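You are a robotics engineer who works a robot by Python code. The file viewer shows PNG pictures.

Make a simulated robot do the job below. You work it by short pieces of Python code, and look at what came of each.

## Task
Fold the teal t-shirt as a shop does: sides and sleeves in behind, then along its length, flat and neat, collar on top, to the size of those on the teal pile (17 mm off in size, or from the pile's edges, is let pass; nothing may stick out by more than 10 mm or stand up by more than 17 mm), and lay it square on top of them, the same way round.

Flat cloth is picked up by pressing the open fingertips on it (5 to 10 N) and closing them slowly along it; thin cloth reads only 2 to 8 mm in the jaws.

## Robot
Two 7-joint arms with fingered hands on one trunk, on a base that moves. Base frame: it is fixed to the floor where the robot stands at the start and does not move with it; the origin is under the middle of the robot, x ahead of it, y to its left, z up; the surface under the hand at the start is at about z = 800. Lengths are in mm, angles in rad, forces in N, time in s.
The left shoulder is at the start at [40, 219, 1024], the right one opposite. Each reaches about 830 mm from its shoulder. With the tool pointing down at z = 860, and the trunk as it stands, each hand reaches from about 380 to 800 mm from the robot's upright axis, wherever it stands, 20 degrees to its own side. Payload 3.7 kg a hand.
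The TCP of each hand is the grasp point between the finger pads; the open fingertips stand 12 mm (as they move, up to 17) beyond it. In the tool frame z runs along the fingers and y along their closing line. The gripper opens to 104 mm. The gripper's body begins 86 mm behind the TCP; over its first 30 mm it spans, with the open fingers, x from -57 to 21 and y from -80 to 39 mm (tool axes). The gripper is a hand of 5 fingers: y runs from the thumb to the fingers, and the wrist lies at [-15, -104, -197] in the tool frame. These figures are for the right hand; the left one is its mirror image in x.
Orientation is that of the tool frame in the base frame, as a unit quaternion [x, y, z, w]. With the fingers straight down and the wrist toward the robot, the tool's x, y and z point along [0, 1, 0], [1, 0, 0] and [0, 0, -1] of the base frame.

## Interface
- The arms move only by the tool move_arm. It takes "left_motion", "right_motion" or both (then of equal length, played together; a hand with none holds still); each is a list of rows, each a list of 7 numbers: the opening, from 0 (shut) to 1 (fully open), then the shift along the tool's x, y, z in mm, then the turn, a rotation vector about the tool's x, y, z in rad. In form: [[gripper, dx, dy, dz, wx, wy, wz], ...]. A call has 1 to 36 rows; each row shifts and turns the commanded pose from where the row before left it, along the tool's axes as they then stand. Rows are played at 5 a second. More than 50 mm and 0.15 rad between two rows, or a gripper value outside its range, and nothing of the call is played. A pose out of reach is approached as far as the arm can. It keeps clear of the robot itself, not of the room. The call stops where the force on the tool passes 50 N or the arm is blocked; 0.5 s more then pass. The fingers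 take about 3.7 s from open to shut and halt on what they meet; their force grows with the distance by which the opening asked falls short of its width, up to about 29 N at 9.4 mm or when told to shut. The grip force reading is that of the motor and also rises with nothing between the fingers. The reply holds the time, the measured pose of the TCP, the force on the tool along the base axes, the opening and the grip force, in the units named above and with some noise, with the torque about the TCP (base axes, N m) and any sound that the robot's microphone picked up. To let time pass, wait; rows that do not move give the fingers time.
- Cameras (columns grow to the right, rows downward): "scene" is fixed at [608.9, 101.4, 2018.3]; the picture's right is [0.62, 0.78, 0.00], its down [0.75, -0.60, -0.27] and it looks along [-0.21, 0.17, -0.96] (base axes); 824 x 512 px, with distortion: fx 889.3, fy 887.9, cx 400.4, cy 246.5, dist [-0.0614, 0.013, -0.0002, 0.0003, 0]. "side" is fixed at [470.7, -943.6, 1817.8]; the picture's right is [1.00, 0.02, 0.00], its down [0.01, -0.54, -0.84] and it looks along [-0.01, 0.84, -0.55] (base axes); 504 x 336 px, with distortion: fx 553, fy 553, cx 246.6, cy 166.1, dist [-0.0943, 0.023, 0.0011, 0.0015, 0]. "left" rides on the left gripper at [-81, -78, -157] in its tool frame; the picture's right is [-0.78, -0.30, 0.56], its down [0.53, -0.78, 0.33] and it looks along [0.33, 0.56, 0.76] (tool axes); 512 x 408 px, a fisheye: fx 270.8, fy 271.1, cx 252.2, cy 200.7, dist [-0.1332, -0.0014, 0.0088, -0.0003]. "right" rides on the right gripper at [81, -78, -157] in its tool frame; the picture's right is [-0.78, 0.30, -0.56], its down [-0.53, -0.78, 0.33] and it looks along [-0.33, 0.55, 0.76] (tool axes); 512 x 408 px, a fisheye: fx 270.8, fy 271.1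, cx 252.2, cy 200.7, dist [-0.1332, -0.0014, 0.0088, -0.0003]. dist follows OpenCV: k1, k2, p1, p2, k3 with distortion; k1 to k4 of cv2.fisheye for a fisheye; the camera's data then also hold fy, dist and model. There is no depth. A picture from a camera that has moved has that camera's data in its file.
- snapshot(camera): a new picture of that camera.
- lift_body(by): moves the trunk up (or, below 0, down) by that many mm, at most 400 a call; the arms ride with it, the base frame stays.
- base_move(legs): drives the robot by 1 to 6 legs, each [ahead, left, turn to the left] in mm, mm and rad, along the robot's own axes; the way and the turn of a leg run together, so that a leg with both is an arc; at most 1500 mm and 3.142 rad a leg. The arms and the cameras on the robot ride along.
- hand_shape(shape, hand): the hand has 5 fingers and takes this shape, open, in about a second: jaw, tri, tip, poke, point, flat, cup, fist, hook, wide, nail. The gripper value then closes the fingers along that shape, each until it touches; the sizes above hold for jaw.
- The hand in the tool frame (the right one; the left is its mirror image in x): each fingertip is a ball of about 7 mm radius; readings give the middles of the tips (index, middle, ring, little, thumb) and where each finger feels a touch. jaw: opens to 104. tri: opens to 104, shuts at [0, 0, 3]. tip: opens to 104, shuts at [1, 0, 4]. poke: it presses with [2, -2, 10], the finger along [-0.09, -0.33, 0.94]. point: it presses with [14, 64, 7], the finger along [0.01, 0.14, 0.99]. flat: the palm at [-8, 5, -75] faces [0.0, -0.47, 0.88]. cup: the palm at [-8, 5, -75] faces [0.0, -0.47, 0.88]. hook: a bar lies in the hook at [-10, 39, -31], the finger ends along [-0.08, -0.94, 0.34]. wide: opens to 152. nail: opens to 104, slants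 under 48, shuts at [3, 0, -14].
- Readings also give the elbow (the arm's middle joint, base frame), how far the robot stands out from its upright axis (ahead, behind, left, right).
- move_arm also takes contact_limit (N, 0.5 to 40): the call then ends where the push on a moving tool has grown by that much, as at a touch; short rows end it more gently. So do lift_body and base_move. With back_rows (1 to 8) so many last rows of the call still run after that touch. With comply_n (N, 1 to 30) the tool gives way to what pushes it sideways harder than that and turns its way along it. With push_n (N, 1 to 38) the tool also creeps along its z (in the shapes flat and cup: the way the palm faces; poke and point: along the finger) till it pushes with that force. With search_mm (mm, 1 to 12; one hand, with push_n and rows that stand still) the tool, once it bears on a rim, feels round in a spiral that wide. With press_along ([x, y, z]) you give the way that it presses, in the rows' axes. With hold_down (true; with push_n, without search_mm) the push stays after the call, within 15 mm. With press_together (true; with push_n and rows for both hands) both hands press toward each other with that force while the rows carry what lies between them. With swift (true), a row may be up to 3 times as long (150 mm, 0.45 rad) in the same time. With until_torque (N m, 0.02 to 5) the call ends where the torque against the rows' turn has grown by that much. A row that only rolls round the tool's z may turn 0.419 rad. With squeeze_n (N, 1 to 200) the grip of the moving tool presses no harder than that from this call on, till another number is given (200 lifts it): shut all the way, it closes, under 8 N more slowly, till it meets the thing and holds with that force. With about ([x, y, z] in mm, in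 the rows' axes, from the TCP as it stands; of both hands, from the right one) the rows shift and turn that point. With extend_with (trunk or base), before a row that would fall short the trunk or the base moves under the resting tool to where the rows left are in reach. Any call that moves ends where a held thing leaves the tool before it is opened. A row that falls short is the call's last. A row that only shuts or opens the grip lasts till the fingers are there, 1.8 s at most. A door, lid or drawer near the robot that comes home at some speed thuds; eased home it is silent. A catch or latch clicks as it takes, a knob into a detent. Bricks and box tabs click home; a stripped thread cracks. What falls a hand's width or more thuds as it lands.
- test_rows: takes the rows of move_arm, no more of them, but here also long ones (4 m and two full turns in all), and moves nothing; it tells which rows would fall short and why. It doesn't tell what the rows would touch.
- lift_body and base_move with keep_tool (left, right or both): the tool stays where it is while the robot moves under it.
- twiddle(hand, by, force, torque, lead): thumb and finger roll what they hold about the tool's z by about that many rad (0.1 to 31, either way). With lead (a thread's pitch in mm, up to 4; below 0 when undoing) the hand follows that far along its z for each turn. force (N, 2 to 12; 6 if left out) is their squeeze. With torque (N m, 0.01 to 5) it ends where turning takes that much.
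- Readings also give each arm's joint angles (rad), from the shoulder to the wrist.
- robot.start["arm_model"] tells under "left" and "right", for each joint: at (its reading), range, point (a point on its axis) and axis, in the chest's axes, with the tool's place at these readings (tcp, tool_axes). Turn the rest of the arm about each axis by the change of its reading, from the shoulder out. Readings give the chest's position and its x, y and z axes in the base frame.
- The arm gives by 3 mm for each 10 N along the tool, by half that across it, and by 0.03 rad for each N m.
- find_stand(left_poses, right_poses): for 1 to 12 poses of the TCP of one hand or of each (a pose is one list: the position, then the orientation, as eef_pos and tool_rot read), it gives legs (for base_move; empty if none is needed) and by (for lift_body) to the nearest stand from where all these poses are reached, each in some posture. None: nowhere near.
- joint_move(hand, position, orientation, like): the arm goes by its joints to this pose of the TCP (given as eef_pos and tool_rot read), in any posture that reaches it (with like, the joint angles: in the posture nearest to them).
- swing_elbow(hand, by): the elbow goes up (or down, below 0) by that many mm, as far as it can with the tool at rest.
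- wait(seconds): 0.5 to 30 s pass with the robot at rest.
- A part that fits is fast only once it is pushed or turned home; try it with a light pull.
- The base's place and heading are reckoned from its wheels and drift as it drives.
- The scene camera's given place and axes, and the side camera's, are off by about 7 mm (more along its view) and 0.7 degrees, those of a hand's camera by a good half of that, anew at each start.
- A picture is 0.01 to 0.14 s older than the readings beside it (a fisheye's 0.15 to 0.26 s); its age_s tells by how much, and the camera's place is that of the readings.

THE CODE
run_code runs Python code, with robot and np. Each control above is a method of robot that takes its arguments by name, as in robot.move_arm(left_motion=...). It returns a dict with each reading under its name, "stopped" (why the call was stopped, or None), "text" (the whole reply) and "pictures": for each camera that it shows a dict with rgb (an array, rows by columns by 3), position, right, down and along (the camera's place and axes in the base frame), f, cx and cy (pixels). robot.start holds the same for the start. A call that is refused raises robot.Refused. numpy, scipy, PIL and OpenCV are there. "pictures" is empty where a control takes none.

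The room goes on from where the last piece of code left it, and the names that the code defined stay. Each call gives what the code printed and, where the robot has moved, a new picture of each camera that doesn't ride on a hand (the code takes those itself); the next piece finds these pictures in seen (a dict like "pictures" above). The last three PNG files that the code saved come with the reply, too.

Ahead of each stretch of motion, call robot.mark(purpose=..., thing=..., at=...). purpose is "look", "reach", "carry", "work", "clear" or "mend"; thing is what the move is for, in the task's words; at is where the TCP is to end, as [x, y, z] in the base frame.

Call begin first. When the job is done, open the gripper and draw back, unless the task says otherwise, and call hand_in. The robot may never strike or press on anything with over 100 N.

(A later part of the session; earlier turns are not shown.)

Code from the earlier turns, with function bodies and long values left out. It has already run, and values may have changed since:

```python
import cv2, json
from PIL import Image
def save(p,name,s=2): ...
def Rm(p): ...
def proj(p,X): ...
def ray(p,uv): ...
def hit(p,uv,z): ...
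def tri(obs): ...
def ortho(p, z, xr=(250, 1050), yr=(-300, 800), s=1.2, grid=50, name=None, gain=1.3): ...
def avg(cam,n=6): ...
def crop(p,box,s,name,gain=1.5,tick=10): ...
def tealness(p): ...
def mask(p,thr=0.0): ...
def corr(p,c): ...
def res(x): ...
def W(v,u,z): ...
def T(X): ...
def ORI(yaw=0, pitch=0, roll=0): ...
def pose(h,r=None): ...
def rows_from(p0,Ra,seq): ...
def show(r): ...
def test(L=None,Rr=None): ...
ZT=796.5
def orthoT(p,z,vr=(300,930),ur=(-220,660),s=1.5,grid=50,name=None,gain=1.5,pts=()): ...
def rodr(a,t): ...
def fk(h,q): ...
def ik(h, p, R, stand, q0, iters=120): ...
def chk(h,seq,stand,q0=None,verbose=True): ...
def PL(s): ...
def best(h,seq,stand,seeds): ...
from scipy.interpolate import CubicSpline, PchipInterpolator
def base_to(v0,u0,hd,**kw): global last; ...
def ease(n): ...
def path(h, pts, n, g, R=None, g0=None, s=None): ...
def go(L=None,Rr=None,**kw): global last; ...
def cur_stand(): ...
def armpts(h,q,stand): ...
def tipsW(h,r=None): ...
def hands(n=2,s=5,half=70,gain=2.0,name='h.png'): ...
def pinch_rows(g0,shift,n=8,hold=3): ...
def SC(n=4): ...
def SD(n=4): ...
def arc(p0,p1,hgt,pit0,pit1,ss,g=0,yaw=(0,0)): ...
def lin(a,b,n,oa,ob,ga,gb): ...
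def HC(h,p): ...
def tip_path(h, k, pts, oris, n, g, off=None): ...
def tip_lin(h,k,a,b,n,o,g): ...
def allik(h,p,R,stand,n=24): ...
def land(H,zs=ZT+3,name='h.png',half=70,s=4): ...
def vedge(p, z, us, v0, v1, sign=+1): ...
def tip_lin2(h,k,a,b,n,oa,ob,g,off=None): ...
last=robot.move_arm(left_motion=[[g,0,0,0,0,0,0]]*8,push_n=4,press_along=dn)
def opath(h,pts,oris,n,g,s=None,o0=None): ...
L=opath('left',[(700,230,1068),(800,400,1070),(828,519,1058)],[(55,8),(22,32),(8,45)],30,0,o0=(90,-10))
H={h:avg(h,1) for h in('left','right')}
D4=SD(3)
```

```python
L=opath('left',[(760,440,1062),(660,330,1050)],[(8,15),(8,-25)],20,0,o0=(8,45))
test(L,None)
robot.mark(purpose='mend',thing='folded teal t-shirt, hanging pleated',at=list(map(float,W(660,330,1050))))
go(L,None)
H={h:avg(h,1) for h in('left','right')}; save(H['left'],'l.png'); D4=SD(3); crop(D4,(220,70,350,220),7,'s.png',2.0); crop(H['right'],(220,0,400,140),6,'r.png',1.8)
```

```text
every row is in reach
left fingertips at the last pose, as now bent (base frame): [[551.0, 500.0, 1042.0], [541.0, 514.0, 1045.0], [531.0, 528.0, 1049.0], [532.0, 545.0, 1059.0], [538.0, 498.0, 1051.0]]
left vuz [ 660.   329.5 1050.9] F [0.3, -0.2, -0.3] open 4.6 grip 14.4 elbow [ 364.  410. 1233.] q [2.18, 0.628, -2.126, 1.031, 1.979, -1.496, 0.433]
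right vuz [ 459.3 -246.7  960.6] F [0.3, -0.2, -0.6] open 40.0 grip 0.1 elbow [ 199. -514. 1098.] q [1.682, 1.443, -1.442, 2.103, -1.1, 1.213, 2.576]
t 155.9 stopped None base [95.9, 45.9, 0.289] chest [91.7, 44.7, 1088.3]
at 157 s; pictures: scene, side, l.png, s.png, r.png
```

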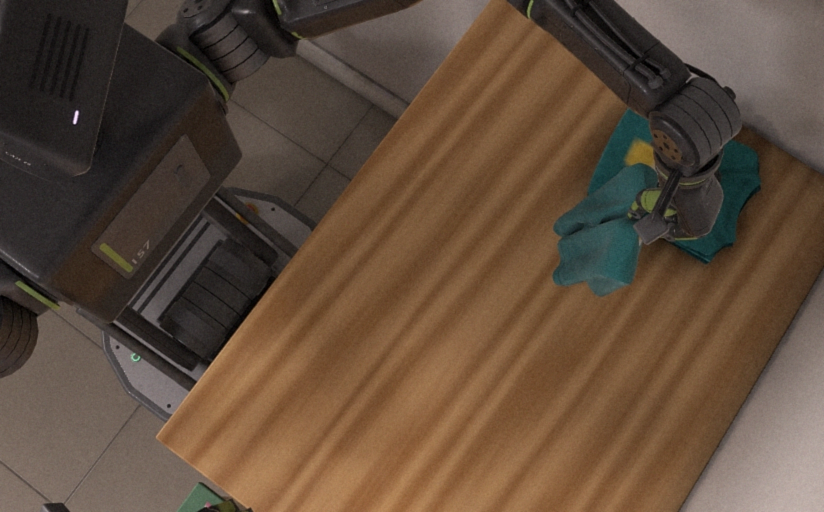

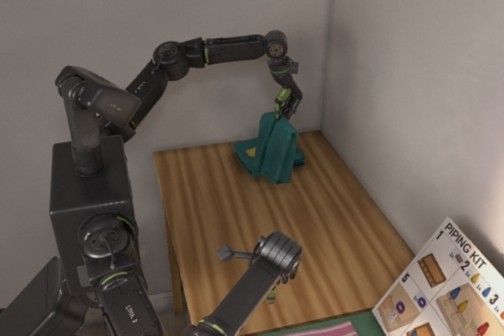

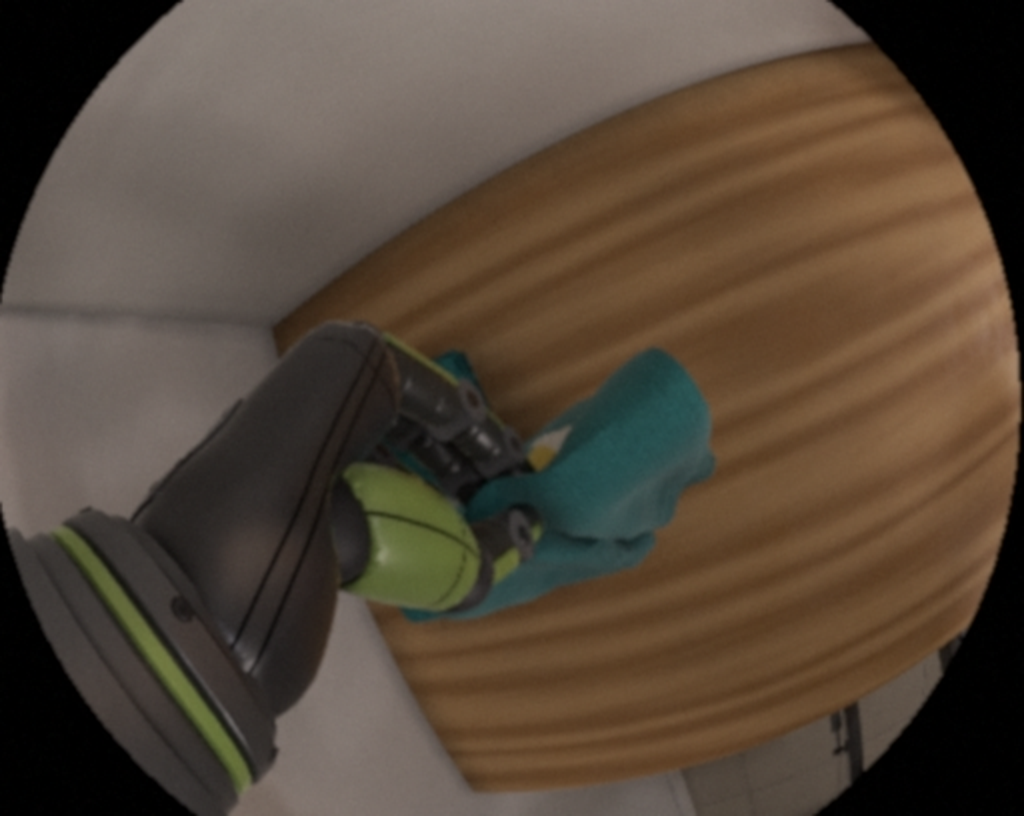

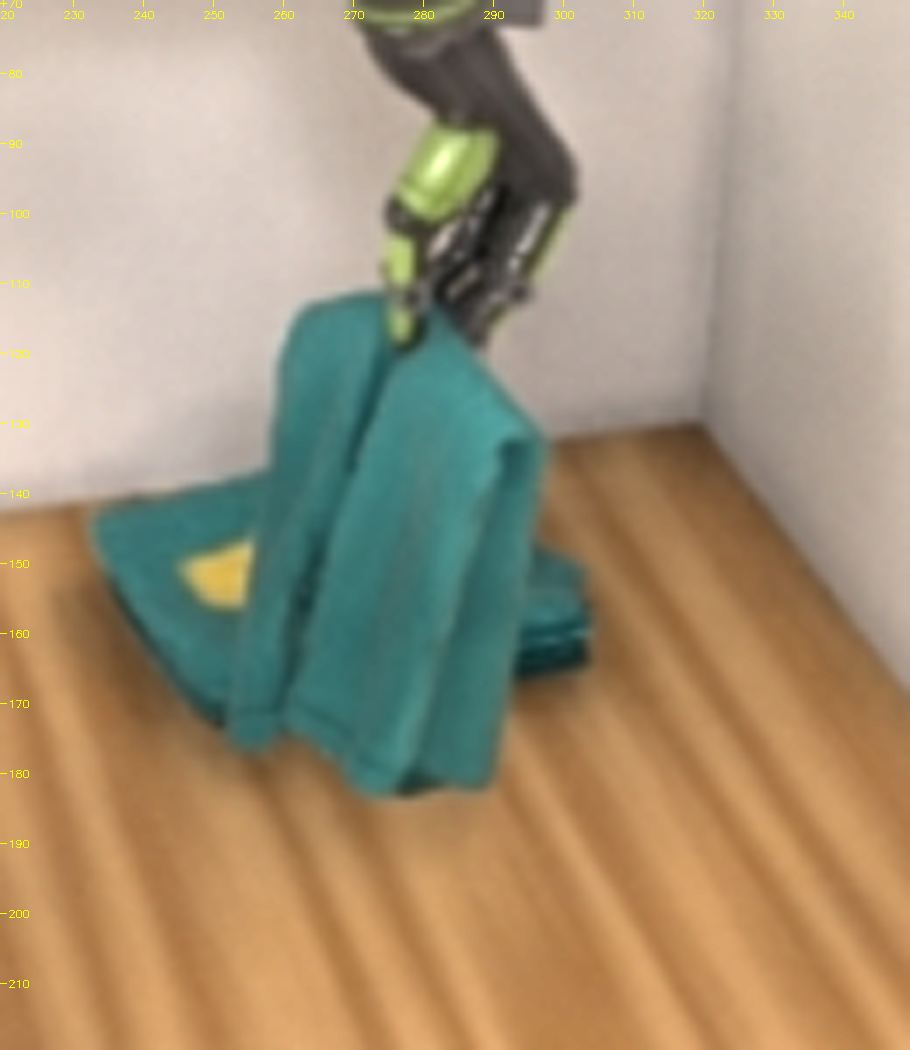

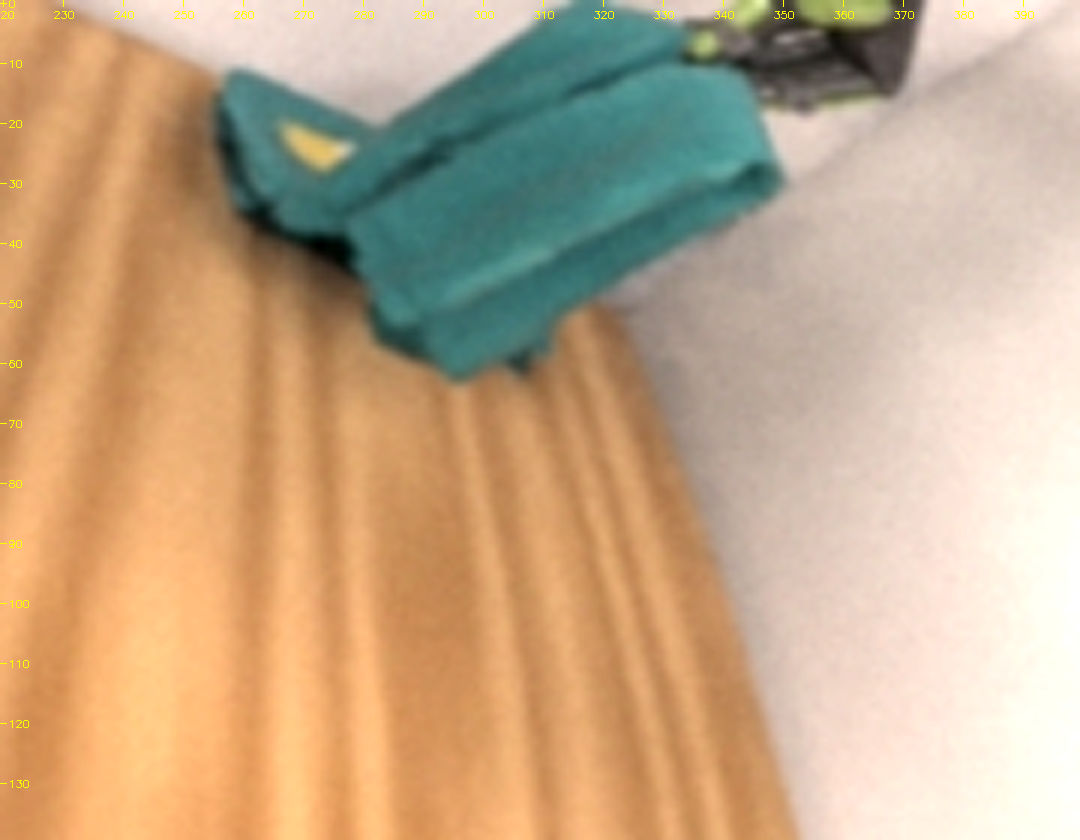

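```python
L1=opath('left',[(560,270,1048),(450,245,1030)],[(8,-22),(8,-18)],10,0,o0=(8,-25))
p_end=L1[-1]
P=np.array([(450,245,1030),(462,247,1005),(525,256,972),(595,266,900),(650,273,838),(675,277,818)],float); O=np.array([(8,-18),(8,-18),(8,-22),(8,-28),(8,-30),(8,-28)],float)
d=np.r_[0,np.cumsum(np.linalg.norm(np.diff(P,axis=0),axis=1))]; d/=d[-1]; f=PchipInterpolator(d,P); fo=PchipInterpolator(d,O)
tt=np.arange(1,25)/24; s=0.6*tt+0.4*ease(24)
L2=[(W(*f(t)),ORI(*fo(t)),0) for t in s]
test(L1+L2,None)
chk('left',(L1+L2)[::4],cur_stand())
```

```text
every row is in reach
left fingertips at the last pose, as now bent (base frame): [[579.0, 453.0, 810.0], [570.0, 468.0, 811.0], [561.0, 483.0, 816.0], [562.0, 500.0, 826.0], [566.0, 453.0, 819.0]]
left [ 655.  325. 1051.] err 0.1 0.0 elb [ 360.  412. 1234.] q [ 2.19  0.65 -2.13  1.07  1.97 -1.48  0.45]
left [ 561.  270. 1048.] err 0.0 0.0 elb [ 300.  455. 1251.] q [ 2.4   0.82 -2.15  1.67  1.91 -1.43  0.84]
left [ 457.  246. 1031.] err 0.0 0.0 elb [ 245.  492. 1242.] q [ 2.59  1.   -2.16  2.16  1.86 -1.43  1.16]
left [ 463.  247. 1004.] err 0.0 0.0 elb [ 251.  494. 1233.] q [ 2.54  1.01 -2.2   2.19  1.78 -1.37  1.19]
left [509. 254. 981.] err 0.1 0.0 elb [ 282.  480. 1232.] q [ 2.41  0.93 -2.22  2.02  1.77 -1.3   1.08]
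left [556. 260. 944.] err 0.2 0.001 elb [ 321.  459. 1221.] q [ 2.25  0.84 -2.24  1.8   1.8  -1.23  0.95]
left [598. 266. 897.] err 0.2 0.001 elb [ 360.  436. 1198.] q [ 2.08  0.74 -2.24  1.57  1.84 -1.17  0.82]
left [635. 271. 853.] err 0.2 0.0 elb [ 391.  411. 1168.] q [ 1.92  0.64 -2.23  1.34  1.88 -1.13  0.7 ]
left [668. 276. 823.] err 0.1 0.0 elb [ 411.  391. 1143.] q [ 1.81  0.56 -2.21  1.14  1.9  -1.09  0.61]
at 157 s; pictures: scene, side
```

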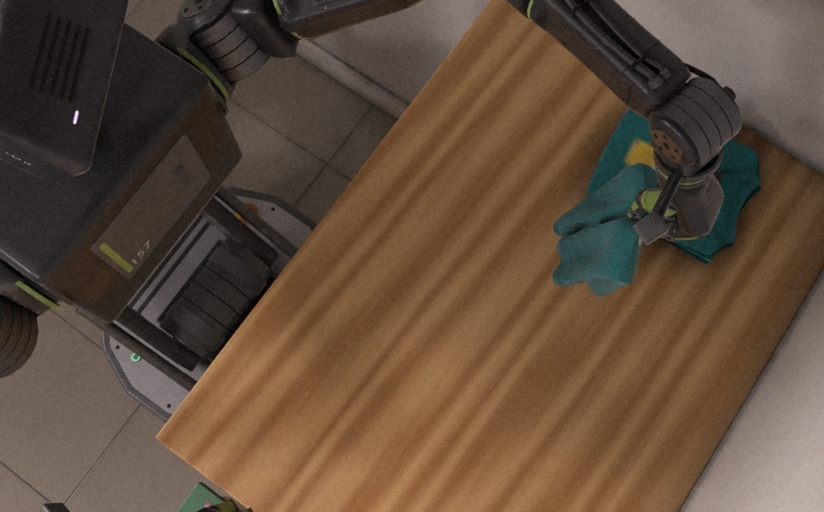

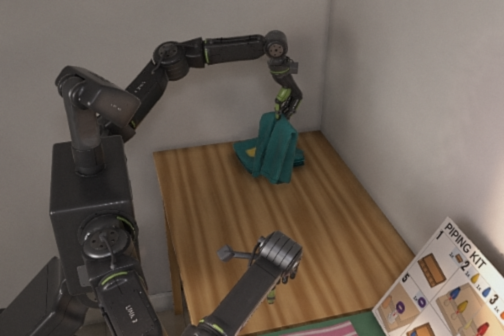

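```python
L1=opath('left',[(560,270,1048),(440,244,1035)],[(8,-5),(8,15)],12,0,o0=(8,-25))
P=np.array([(440,244,1035),(455,246,1008),(525,256,972),(595,266,900),(650,273,840),(675,277,820)],float); O=np.array([(8,15),(8,14),(8,8),(8,0),(8,-10),(8,-18)],float)
d=np.r_[0,np.cumsum(np.linalg.norm(np.diff(P,axis=0),axis=1))]; d/=d[-1]; f=PchipInterpolator(d,P); fo=PchipInterpolator(d,O)
L2=[(W(*f(t)),ORI(*fo(t)),0) for t in s]
test(L1+L2,None)
print(best('left',L1+L2,cur_stand(),[last['left_joint angles']]))
```

```text
left hand would fall short: row 10, 11, 12 (row 10: joint 4 at its end (1 is at the shoulder); short by 12.0 mm and 0.035 rad; another posture of the arm reaches the last pose; with extend_with the robot looks for a place from which the rows are in reach)
left fingertips at the last pose, as now bent (base frame): [[580.0, 454.0, 812.0], [571.0, 469.0, 814.0], [561.0, 483.0, 818.0], [561.0, 499.0, 829.0], [566.0, 453.0, 820.0]]
[(63, 509)]
at 157 s; pictures: scene, side
```

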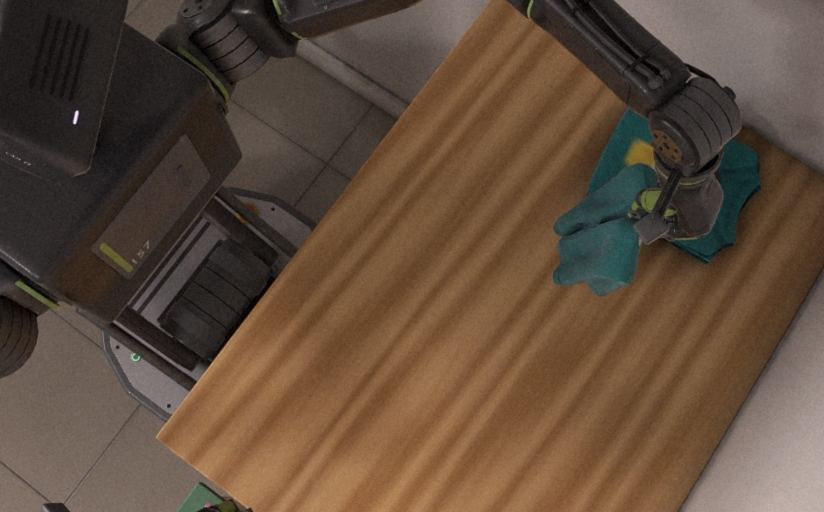

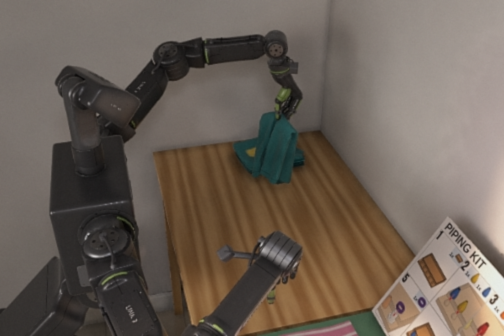

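```python
L1=opath('left',[(580,275,1048),(485,246,1035)],[(8,-5),(8,12)],12,0,o0=(8,-25))
P=np.array([(485,246,1035),(498,248,1008),(560,256,972),(625,265,900),(678,272,840),(700,275,820)],float); O=np.array([(8,12),(8,12),(8,8),(8,0),(8,-10),(8,-18)],float)
d=np.r_[0,np.cumsum(np.linalg.norm(np.diff(P,axis=0),axis=1))]; d/=d[-1]; f=PchipInterpolator(d,P); fo=PchipInterpolator(d,O)
L2=[(W(*f(t)),ORI(*fo(t)),0) for t in s]
r=robot.test_rows(left_motion=rows_from(*pose('left'),L1+L2)); print(r['text'])
if 'every row' in r['text']:
    robot.mark(purpose='mend',thing='folded teal t-shirt, set down to take out its pleat',at=list(map(float,W(700,275,820))))
    go(L1+L2,None)
    H={h:avg(h,1) for h in('left','right')}; save(H['left'],'l.png'); D4=SD(3); crop(D4,(200,130,330,240),8,'s.png',2.0)
    S1=SC(2); orthoT(S1,ZT+14,vr=(440,760),ur=(120,440),name='o1.png',s=3,gain=1.9,grid=20)
```

```text
every row is in reach
left fingertips at the last pose, as now bent (base frame): [[604.0, 459.0, 813.0], [596.0, 474.0, 814.0], [585.0, 488.0, 819.0], [585.0, 504.0, 829.0], [591.0, 458.0, 820.0]]
left vuz [700.  275.2 819.9] F [0.0, -0.3, 0.2] open 4.6 grip 14.5 elbow [ 405.  406. 1127.] q [1.742, 0.618, -2.065, 1.218, 1.606, -1.002, 0.763]
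right vuz [ 459.3 -246.9  960.5] F [0.3, 0.0, -0.3] open 40.0 grip 0.0 elbow [ 198. -514. 1099.] q [1.681, 1.443, -1.443, 2.105, -1.101, 1.21, 2.574]
t 164.8 stopped None base [95.9, 45.9, 0.289] chest [92.1, 44.6, 1089.6]
at 165 s; pictures: scene, side, l.png, s.png, o1.png
```

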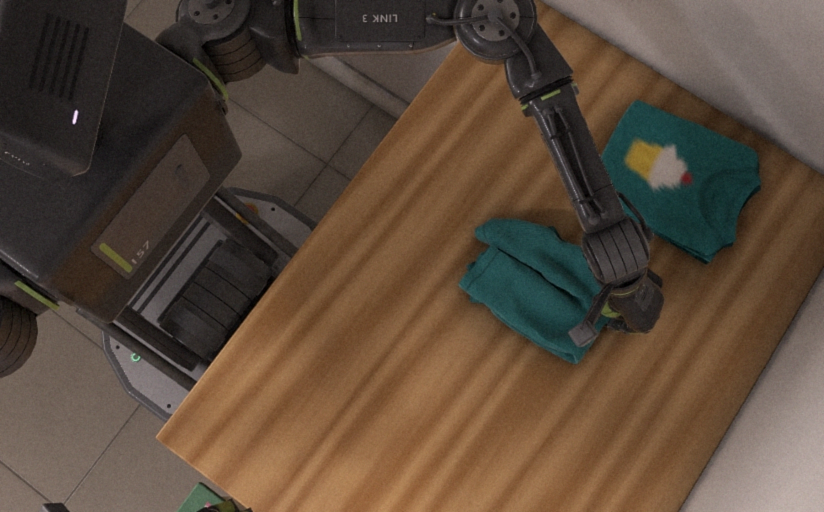

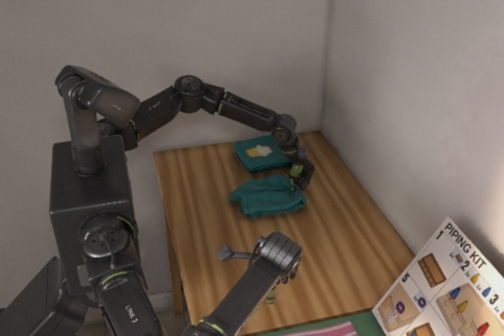

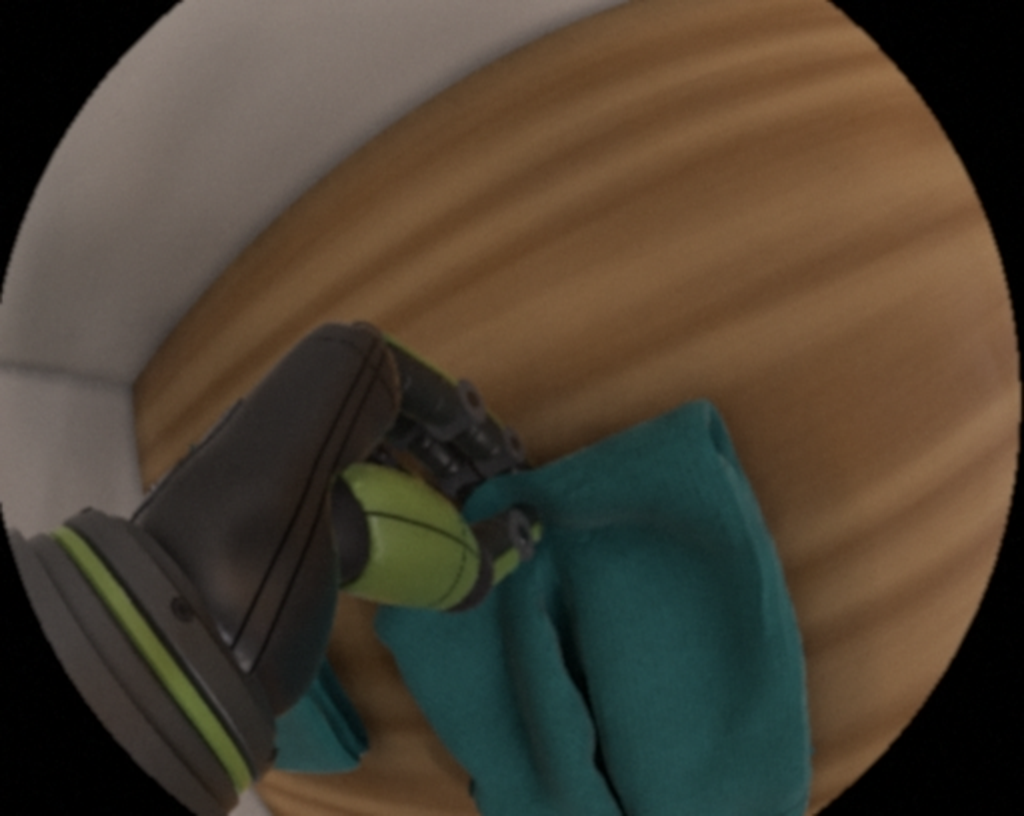

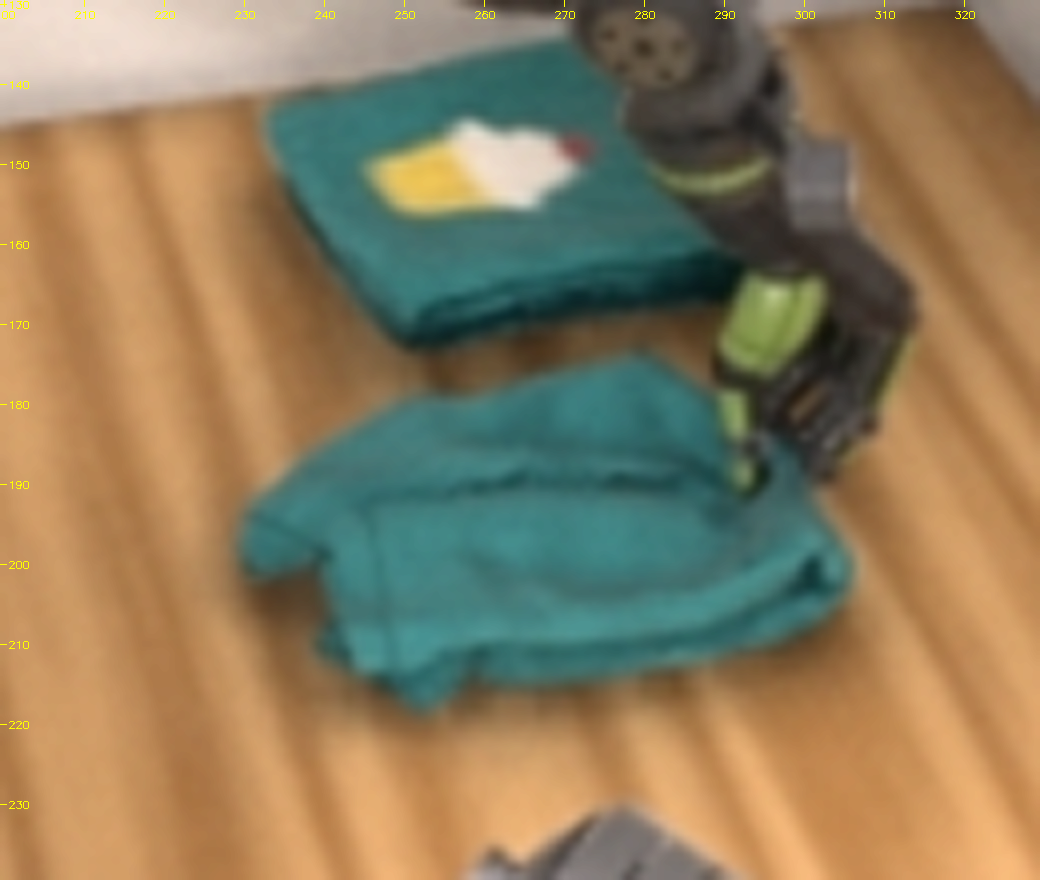

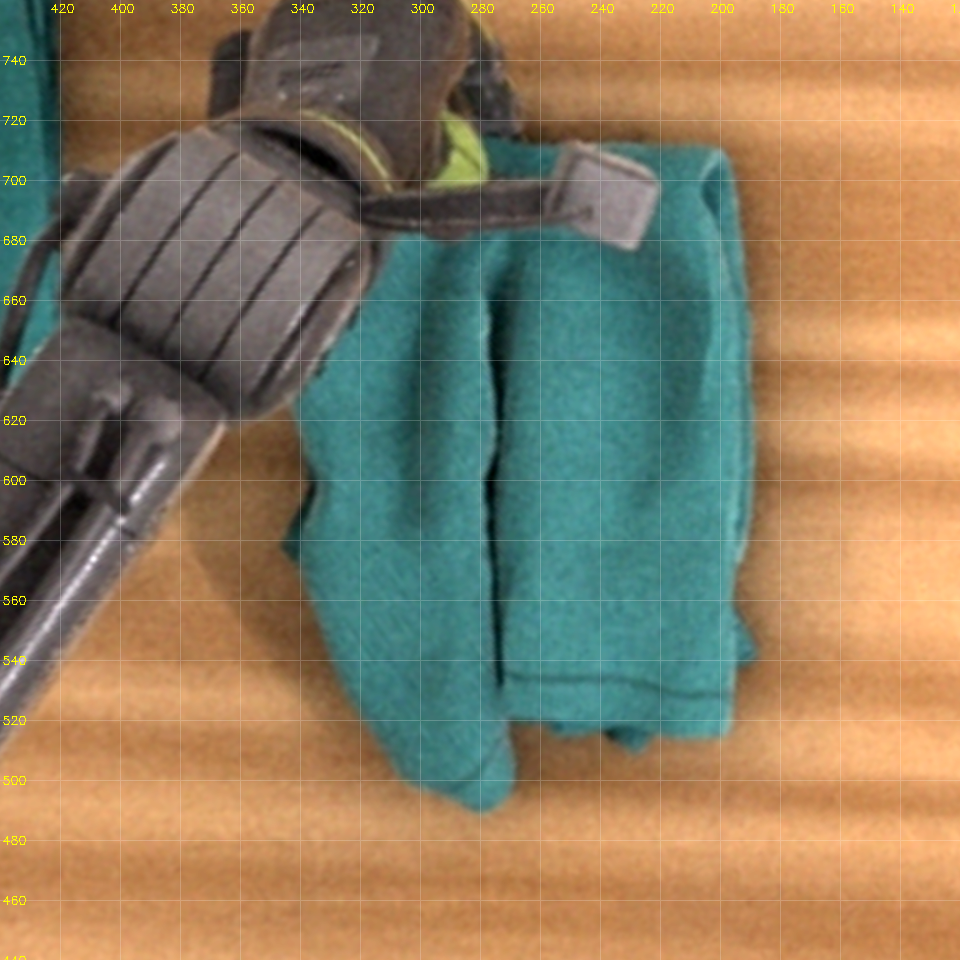

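```python
sc=SC(6); sd=SD(6)
a=orthoT(sc,812,vr=(440,830),ur=(120,640),s=2.4,grid=50,gain=1.6,name='a.png')
b=orthoT(sd,812,vr=(440,830),ur=(120,640),s=2.4,grid=50,gain=1.6,name='b.png')
hl=avg('left',3)
save
Image.fromarray(np.clip(cv2.resize(np.asarray(hl['rgb']).astype(np.float32),None,fx=2.2,fy=2.2,interpolation=cv2.INTER_CUBIC)*1.8,0,255).astype(np.uint8)).save('c.png')
print(last['text'])
```

```text
t: 164.8
left_eef_pos: [594.0, 461.4, 819.9]
left_tool_rot: [0.535, 0.83, -0.13, -0.086]
left_wrist_force: [0.0, -0.3, 0.2]
left_ft_torque: [0.02, 0.05, 0.01]
left_opening: 4.6
left_grip_force: 14.5
left_shape: jaw
left_fingertips: [[-5.7, 10.4, 3.7], [11.0, 7.8, 3.0], [28.1, 2.9, 0.1], [43.1, 5.8, -12.1], [-0.7, -3.6, 0.9]]
left_joint angles: [1.742, 0.618, -2.065, 1.218, 1.606, -1.002, 0.763]
left_elbow: [274.0, 503.9, 1127.0]
right_eef_pos: [510.3, -107.4, 960.5]
right_tool_rot: [0.036, 0.999, 0.0, 0.0]
right_wrist_force: [0.3, 0.0, -0.3]
right_ft_torque: [0.02, 0.06, 0.02]
right_opening: 40.0
right_grip_force: 0.0
right_shape: jaw
right_fingertips: [[6.1, 25.1, 4.0], [-11.3, 28.0, 4.4], [-26.9, 27.5, 0.8], [-42.8, 29.9, -11.8], [-0.8, -28.1, 2.5]]
right_joint angles: [1.681, 1.443, -1.443, 2.105, -1.101, 1.21, 2.574]
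right_elbow: [335.0, -437.3, 1099.2]
left joints allow a turn about the tool's z of: [1.222, -1.396]
trunk travel left (down, up): [-327.0, 144.0]
robot x, y, heading: [95.9, 45.9, 0.289]
stands out: [670.0, 380.0, 460.0, 600.0]
chest position: [92.1, 44.6, 1089.6]
chest axes: [[0.959, 0.2832, -0.0019], [-0.2832, 0.959, 0.0006], [0.002, 0.0, 1.0]]
at 165 s; pictures: a.png, b.png, c.png
```

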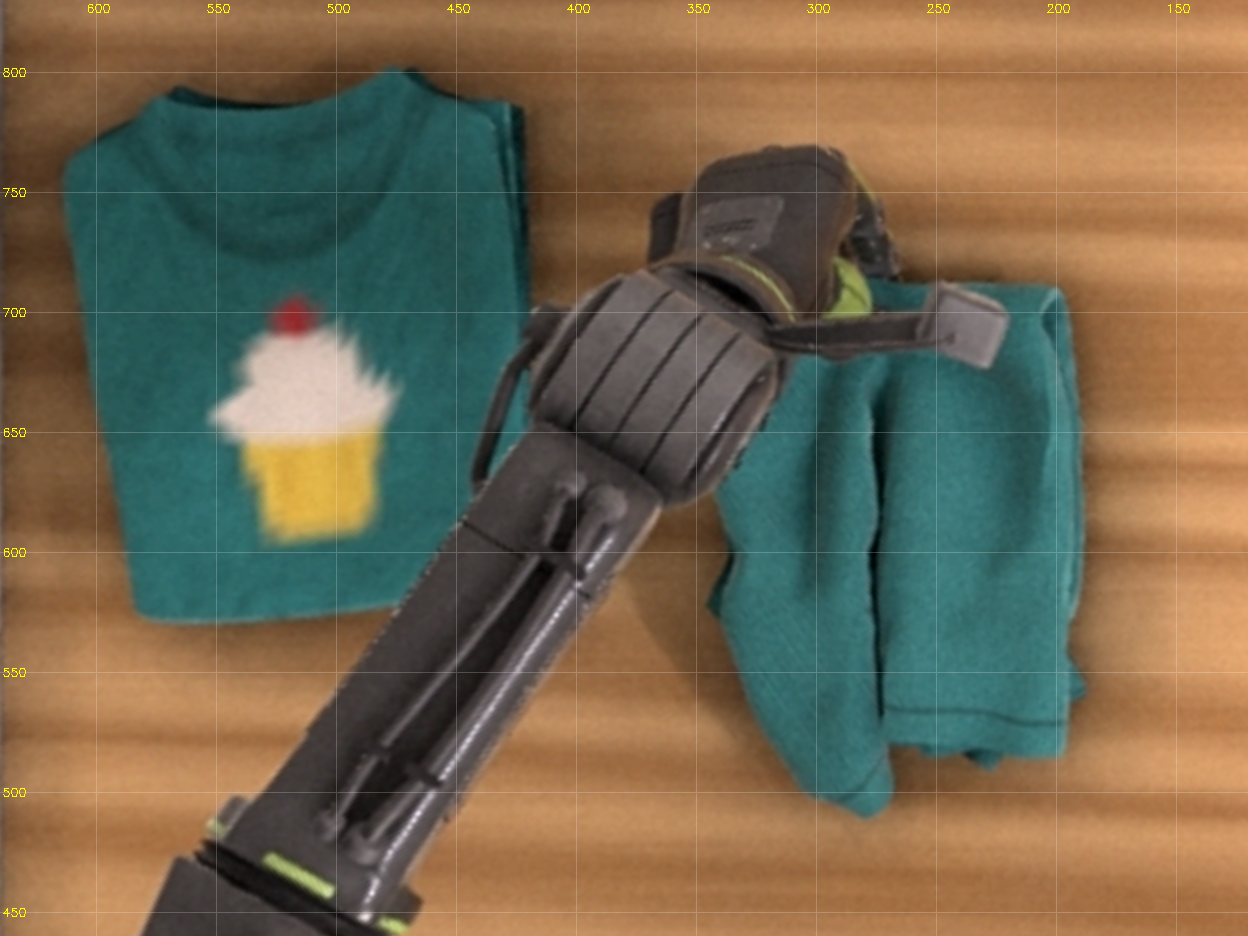

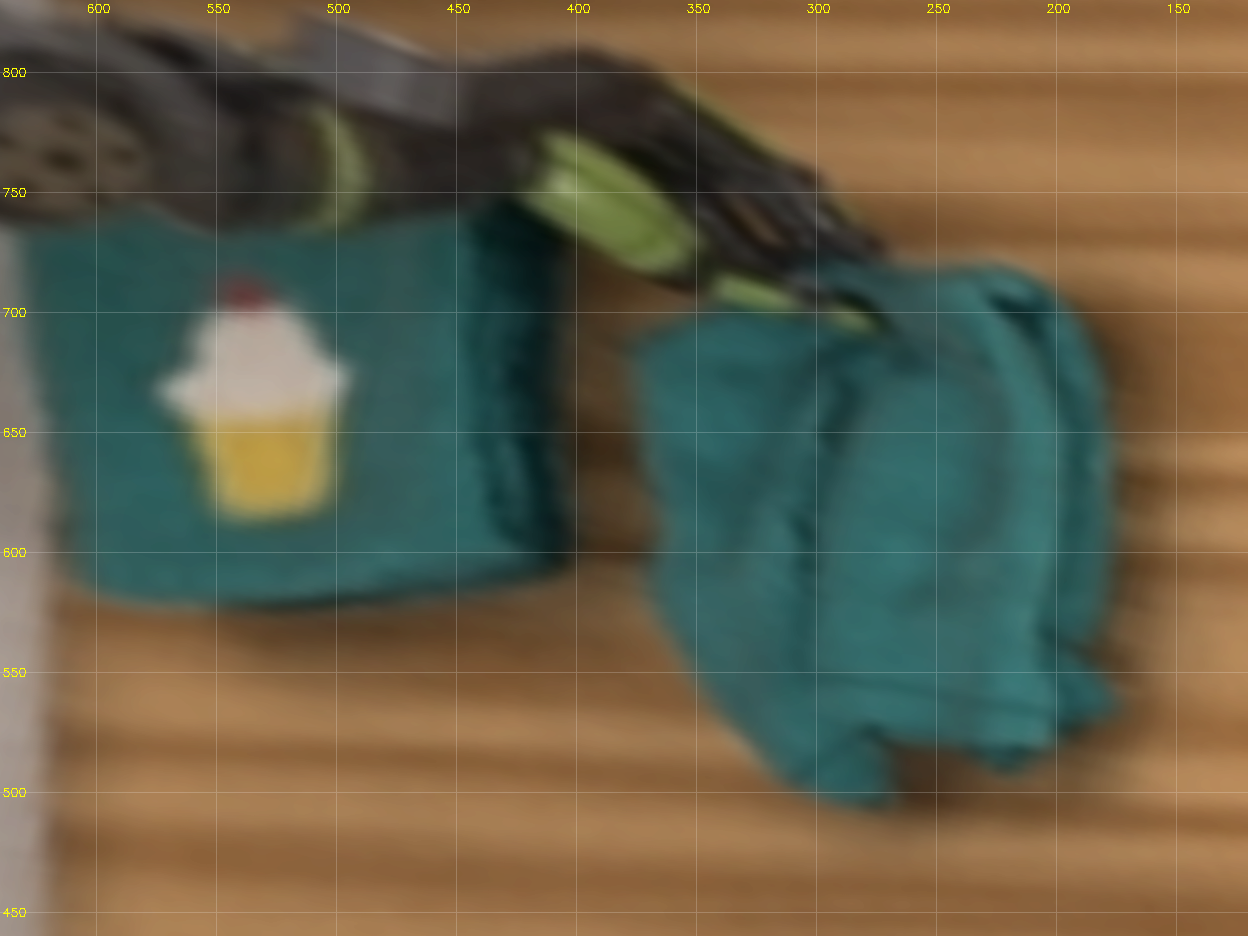

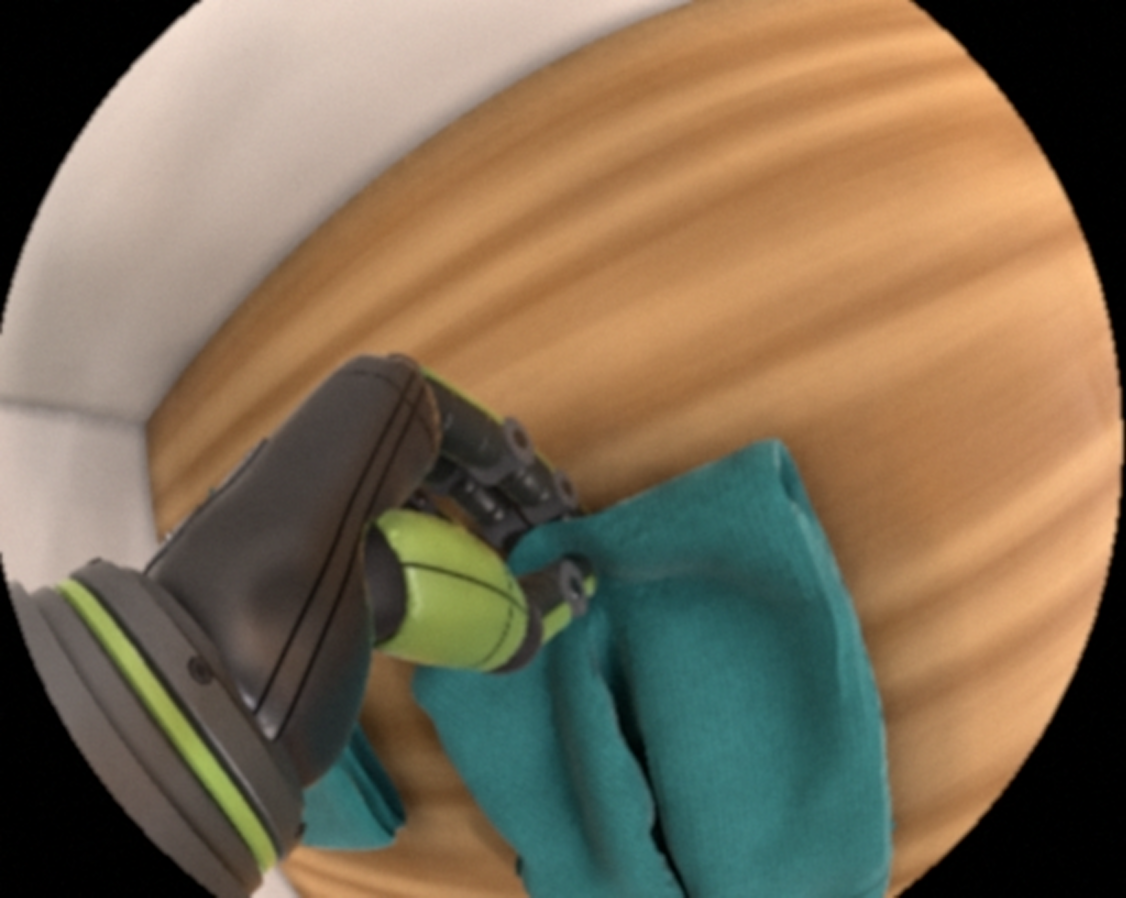

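```python
st=cur_stand(); print(st)
for yaw in(-30,-45,-60,-75):
    seq=lin((700,275,820),(530,305,880),4,(8,-18),(yaw,20),.3,.3)+lin((530,305,880),(510,375,815),2,(yaw,20),(yaw,20),0,0)
    print('yaw',yaw); chk('left',seq,st)
for yaw in(60,75,90):
    seq=lin((459,-247,960),(545,205,880),4,(70,0),(yaw,20),.3,.3)+lin((545,205,880),(545,190,815),1,(yaw,20),(yaw,20),0,0)
    print('yaw',yaw); chk('right',seq,st)
```

```text
(np.float64(100.93938194290313), np.float64(16.8169906042884), np.float64(0.1784802792807912), 1089.6)
yaw -30
left [658. 282. 835.] err 0.0 0.0 elb [ 358.  459. 1143.] q [ 1.85  0.84 -2.13  1.61  1.36 -0.85  0.87]
left [615. 290. 850.] err 0.0 0.0 elb [ 299.  505. 1138.] q [ 1.92  1.07 -2.17  1.91  1.11 -0.74  0.88]
left [572. 298. 865.] err 0.0 0.0 elb [ 227.  538. 1116.] q [ 1.97  1.33 -2.2   2.11  0.99 -0.59  0.73]
left [530. 305. 880.] err 0.1 0.0 elb [ 148.  552. 1082.] q [ 2.01  1.61 -2.23  2.21  1.23 -0.42  0.23]
left [520. 340. 848.] err 0.1 0.0 elb [ 125.  551. 1072.] q [ 1.95  1.68 -2.27  2.13  1.46 -0.33 -0.11]
left [510. 375. 815.] err 0.2 0.001 elb [ 110.  549. 1065.] q [ 1.94  1.73 -2.34  2.03  1.84 -0.28 -0.58]
yaw -45
left [658. 282. 835.] err 0.0 0.0 elb [ 356.  461. 1140.] q [ 1.84  0.85 -2.12  1.6   1.39 -0.84  0.77]
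left [615. 290. 850.] err 0.0 0.0 elb [ 295.  508. 1133.] q [ 1.9   1.09 -2.14  1.87  1.25 -0.68  0.63]
left [572. 298. 865.] err 0.0 0.0 elb [ 225.  539. 1113.] q [ 1.95  1.34 -2.18  2.02  1.39 -0.5   0.2 ]
left [530. 305. 880.] err 0.0 0.0 elb [ 161.  551. 1088.] q [ 1.94  1.56 -2.16  2.05  2.04 -0.47 -0.68]
left [520. 340. 848.] err 0.0 0.0 elb [ 145.  552. 1081.] q [ 1.9   1.61 -2.21  1.97  2.26 -0.48 -1.  ]
left [510. 375. 815.] err 0.0 0.0 elb [ 137.  551. 1077.] q [ 1.88  1.64 -2.29  1.86  2.49 -0.51 -1.32]
yaw -60
left [658. 282. 835.] err 0.0 0.0 elb [ 355.  463. 1138.] q [ 1.83  0.86 -2.1   1.59  1.42 -0.82  0.67]
left [615. 290. 850.] err 0.0 0.0 elb [ 292.  510. 1128.] q [ 1.87  1.11 -2.11  1.83  1.41 -0.64  0.36]
left [572. 298. 865.] err 0.0 0.0 elb [ 230.  538. 1107.] q [ 1.85  1.33 -2.06  1.91  1.83 -0.54 -0.36]
left [530. 305. 880.] err 0.0 0.0 elb [ 189.  548. 1092.] q [ 1.73  1.47 -1.94  1.87  2.43 -0.7  -1.17]
left [520. 340. 848.] err 0.0 0.0 elb [ 177.  550. 1087.] q [ 1.65  1.51 -1.97  1.79  2.55 -0.74 -1.39]
left [510. 375. 815.] err 0.0 0.0 elb [ 173.  550. 1083.] q [ 1.59  1.52 -2.    1.68  2.68 -0.79 -1.6 ]
yaw -75
left [658. 282. 835.] err 0.0 0.0 elb [ 353.  465. 1135.] q [ 1.82  0.87 -2.08  1.58  1.46 -0.81  0.57]
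left [615. 290. 850.] err 0.1 0.0 elb [ 292.  511. 1122.] q [ 1.83  1.11 -2.05  1.78  1.59 -0.64  0.06]
left [572. 298. 865.] err 0.0 0.0 elb [ 241.  535. 1100.] q [ 1.72  1.3  -1.91  1.8   2.12 -0.67 -0.78]
left [530. 305. 880.] err 0.0 0.0 elb [ 223.  541. 1089.] q [ 1.59  1.36 -1.79  1.69  2.56 -0.97 -1.42]
left [520. 340. 848.] err 0.0 0.0 elb [ 214.  543. 1082.] q [ 1.52  1.39 -1.81  1.6   2.62 -1.02 -1.58]
left [510. 375. 815.] err 0.0 0.0 elb [ 210.  543. 1077.] q [ 1.44  1.4  -1.84  1.49  2.69 -1.07 -1.74]
yaw 60
right [ 480. -134.  940.] err 0.0 0.0 elb [ 279. -490. 1100.] q [ 1.64  1.19 -1.51  2.2  -1.35  0.93  2.95]
right [502. -21. 920.] err 2.1 0.012 elb [ 348. -354. 1279.] q [ 2.37  0.53 -2.53  2.15 -0.96  0.06  2.96]
right [524.  92. 900.] err 0.0 0.0 elb [ 386. -216. 1292.] q [ 2.31  0.07 -2.53  2.01 -0.58 -0.28  2.89]
right [545. 205. 880.] err 0.0 0.0 elb [ 393. -109. 1259.] q [ 2.21 -0.27 -2.5   1.73 -0.39 -0.39  2.95]
right [545. 190. 815.] err 0.0 0.0 elb [ 426. -122. 1205.] q [ 2.01 -0.22 -2.53  1.71 -0.36 -0.48  2.76]
yaw 75
right [ 480. -134.  940.] err 0.0 0.0 elb [ 282. -489. 1099.] q [ 1.63  1.17 -1.51  2.17 -1.29  0.95  2.85]
right [502. -21. 920.] err 0.2 0.0 elb [ 360. -401. 1211.] q [ 2.13  0.72 -2.22  2.11 -1.18  0.34  2.96]
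right [524.  92. 900.] err 0.0 0.0 elb [ 412. -279. 1238.] q [ 2.12  0.28 -2.33  1.92 -0.98 -0.    2.96]
right [545. 205. 880.] err 0.0 0.0 elb [ 440. -188. 1196.] q [ 1.95 -0.   -2.25  1.61 -0.93 -0.06  2.96]
right [545. 190. 815.] err 0.2 0.001 elb [ 451. -186. 1157.] q [ 1.83 -0.01 -2.34  1.58 -0.98 -0.17  2.92]
yaw 90
right [ 480. -134.  940.] err 0.0 0.0 elb [ 286. -487. 1099.] q [ 1.63  1.16 -1.5   2.14 -1.23  0.97  2.75]
right [502. -21. 920.] err 0.0 0.0 elb [ 370. -425. 1090.] q [ 1.57  0.83 -1.55  2.04 -1.37  0.79  2.87]
right [524.  92. 900.] err 0.0 0.0 elb [ 429. -338. 1068.] q [ 1.49  0.5  -1.56  1.8  -1.42  0.67  2.85]
right [545. 205. 880.] err 0.0 0.0 elb [ 452. -234. 1031.] q [ 1.38  0.16 -1.51  1.42 -1.33  0.65  2.62]
right [545. 190. 815.] err 0.1 0.0 elb [ 441. -243.  992.] q [ 1.25  0.19 -1.53  1.4  -1.34  0.6   2.49]
at 165 s; pictures: none, as the robot has not moved
```

```python
robot.mark(purpose='mend',thing='teal t-shirt',at=W(515,325,880).tolist())
L=lin((700,275,820),(703,275,822),4,(8,-18),(8,-18),0.04,0.3)+lin((703,275,822),(708,276,850),2,(8,-18),(8,-15),0.3,0.3)
P=np.array([(708,276,850),(690,285,880),(600,310,895),(515,325,880)],float); O=np.array([(8,-15),(3,-10),(-22,6),(-50,20)],float)
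d=np.r_[0,np.cumsum(np.linalg.norm(np.diff(P,axis=0),axis=1))]; d/=d[-1]
f=PchipInterpolator(d,P); fo=PchipInterpolator(d,O)
ss=np.sin(np.arange(1,13)/12*np.pi/2)*0.5+0.5*np.arange(1,13)/12
L+=[(W(*f(s)),ORI(*fo(s)),0.3-0.2*s) for s in ss]
Rr=[]
for s in ease(18):
    p=np.array((459,-247,960))*(1-s)+np.array((550,185,880))*s; k=min(1,s*2.5)
    Rr.append((W(*p),ORI(70+20*k,20*s),0.385-0.285*s))
print(len(L),len(Rr)); test(L,Rr)
```

```text
18 18
every row is in reach
left fingertips at the last pose, as now bent (base frame): [[409.0, 446.0, 879.0], [416.0, 461.0, 880.0], [421.0, 479.0, 881.0], [428.0, 492.0, 893.0], [399.0, 458.0, 877.0]]
right fingertips at the last pose, as now bent (base frame): [[462.0, 355.0, 886.0], [478.0, 361.0, 886.0], [494.0, 364.0, 890.0], [509.0, 367.0, 902.0], [482.0, 308.0, 868.0]]
at 165 s; pictures: scene, side
```

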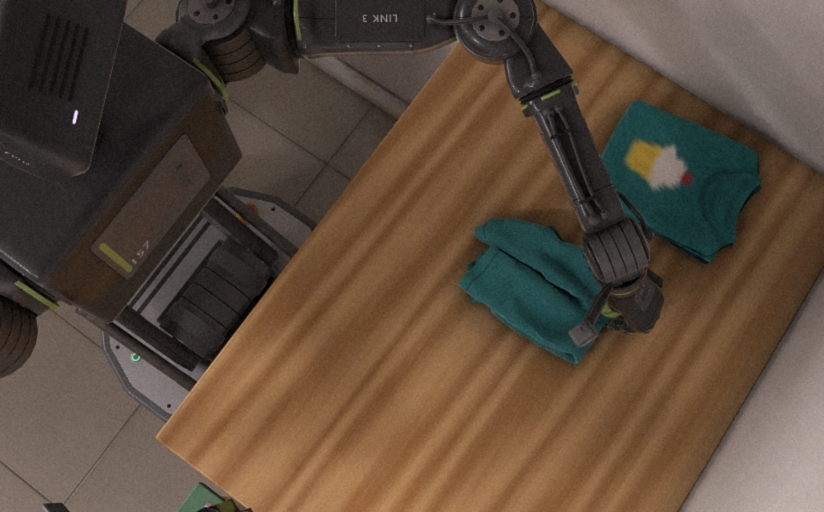

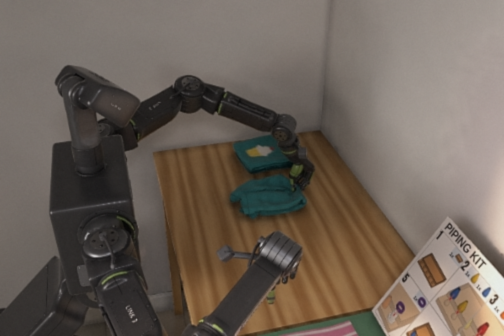

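```python
go(L,Rr)
H={h:avg(h,3) for h in('left','right')}
def big(p,name,s=2.2,gain=1.9):
    Image.fromarray(np.clip(cv2.resize(np.asarray(p['rgb']).astype(np.float32),None,fx=s,fy=s,interpolation=cv2.INTER_CUBIC)*gain,0,255).astype(np.uint8)).save(name)
big(H['left'],'b.png'); big(H['right'],'c.png')
sc=SC(4); a=orthoT(sc,812,vr=(440,780),ur=(120,460),s=3,grid=50,gain=1.6,name='a.png')
```

```text
left vuz [515.7 325.3 880. ] F [0.6, -0.4, -0.3] open 9.2 grip 0.1 elbow [ 146.  554. 1081.] q [1.922, 1.609, -2.105, 2.004, 2.211, -0.6, -0.909]
right vuz [549.5 184.2 880.9] F [0.2, -0.3, -0.1] open 9.0 grip 0.0 elbow [ 449. -254. 1039.] q [1.41, 0.229, -1.534, 1.468, -1.251, 0.641, 2.56]
t 169.7 stopped None base [95.9, 45.9, 0.289] chest [90.6, 47.1, 1088.1]
at 170 s; pictures: scene, side, b.png, c.png, a.png
```

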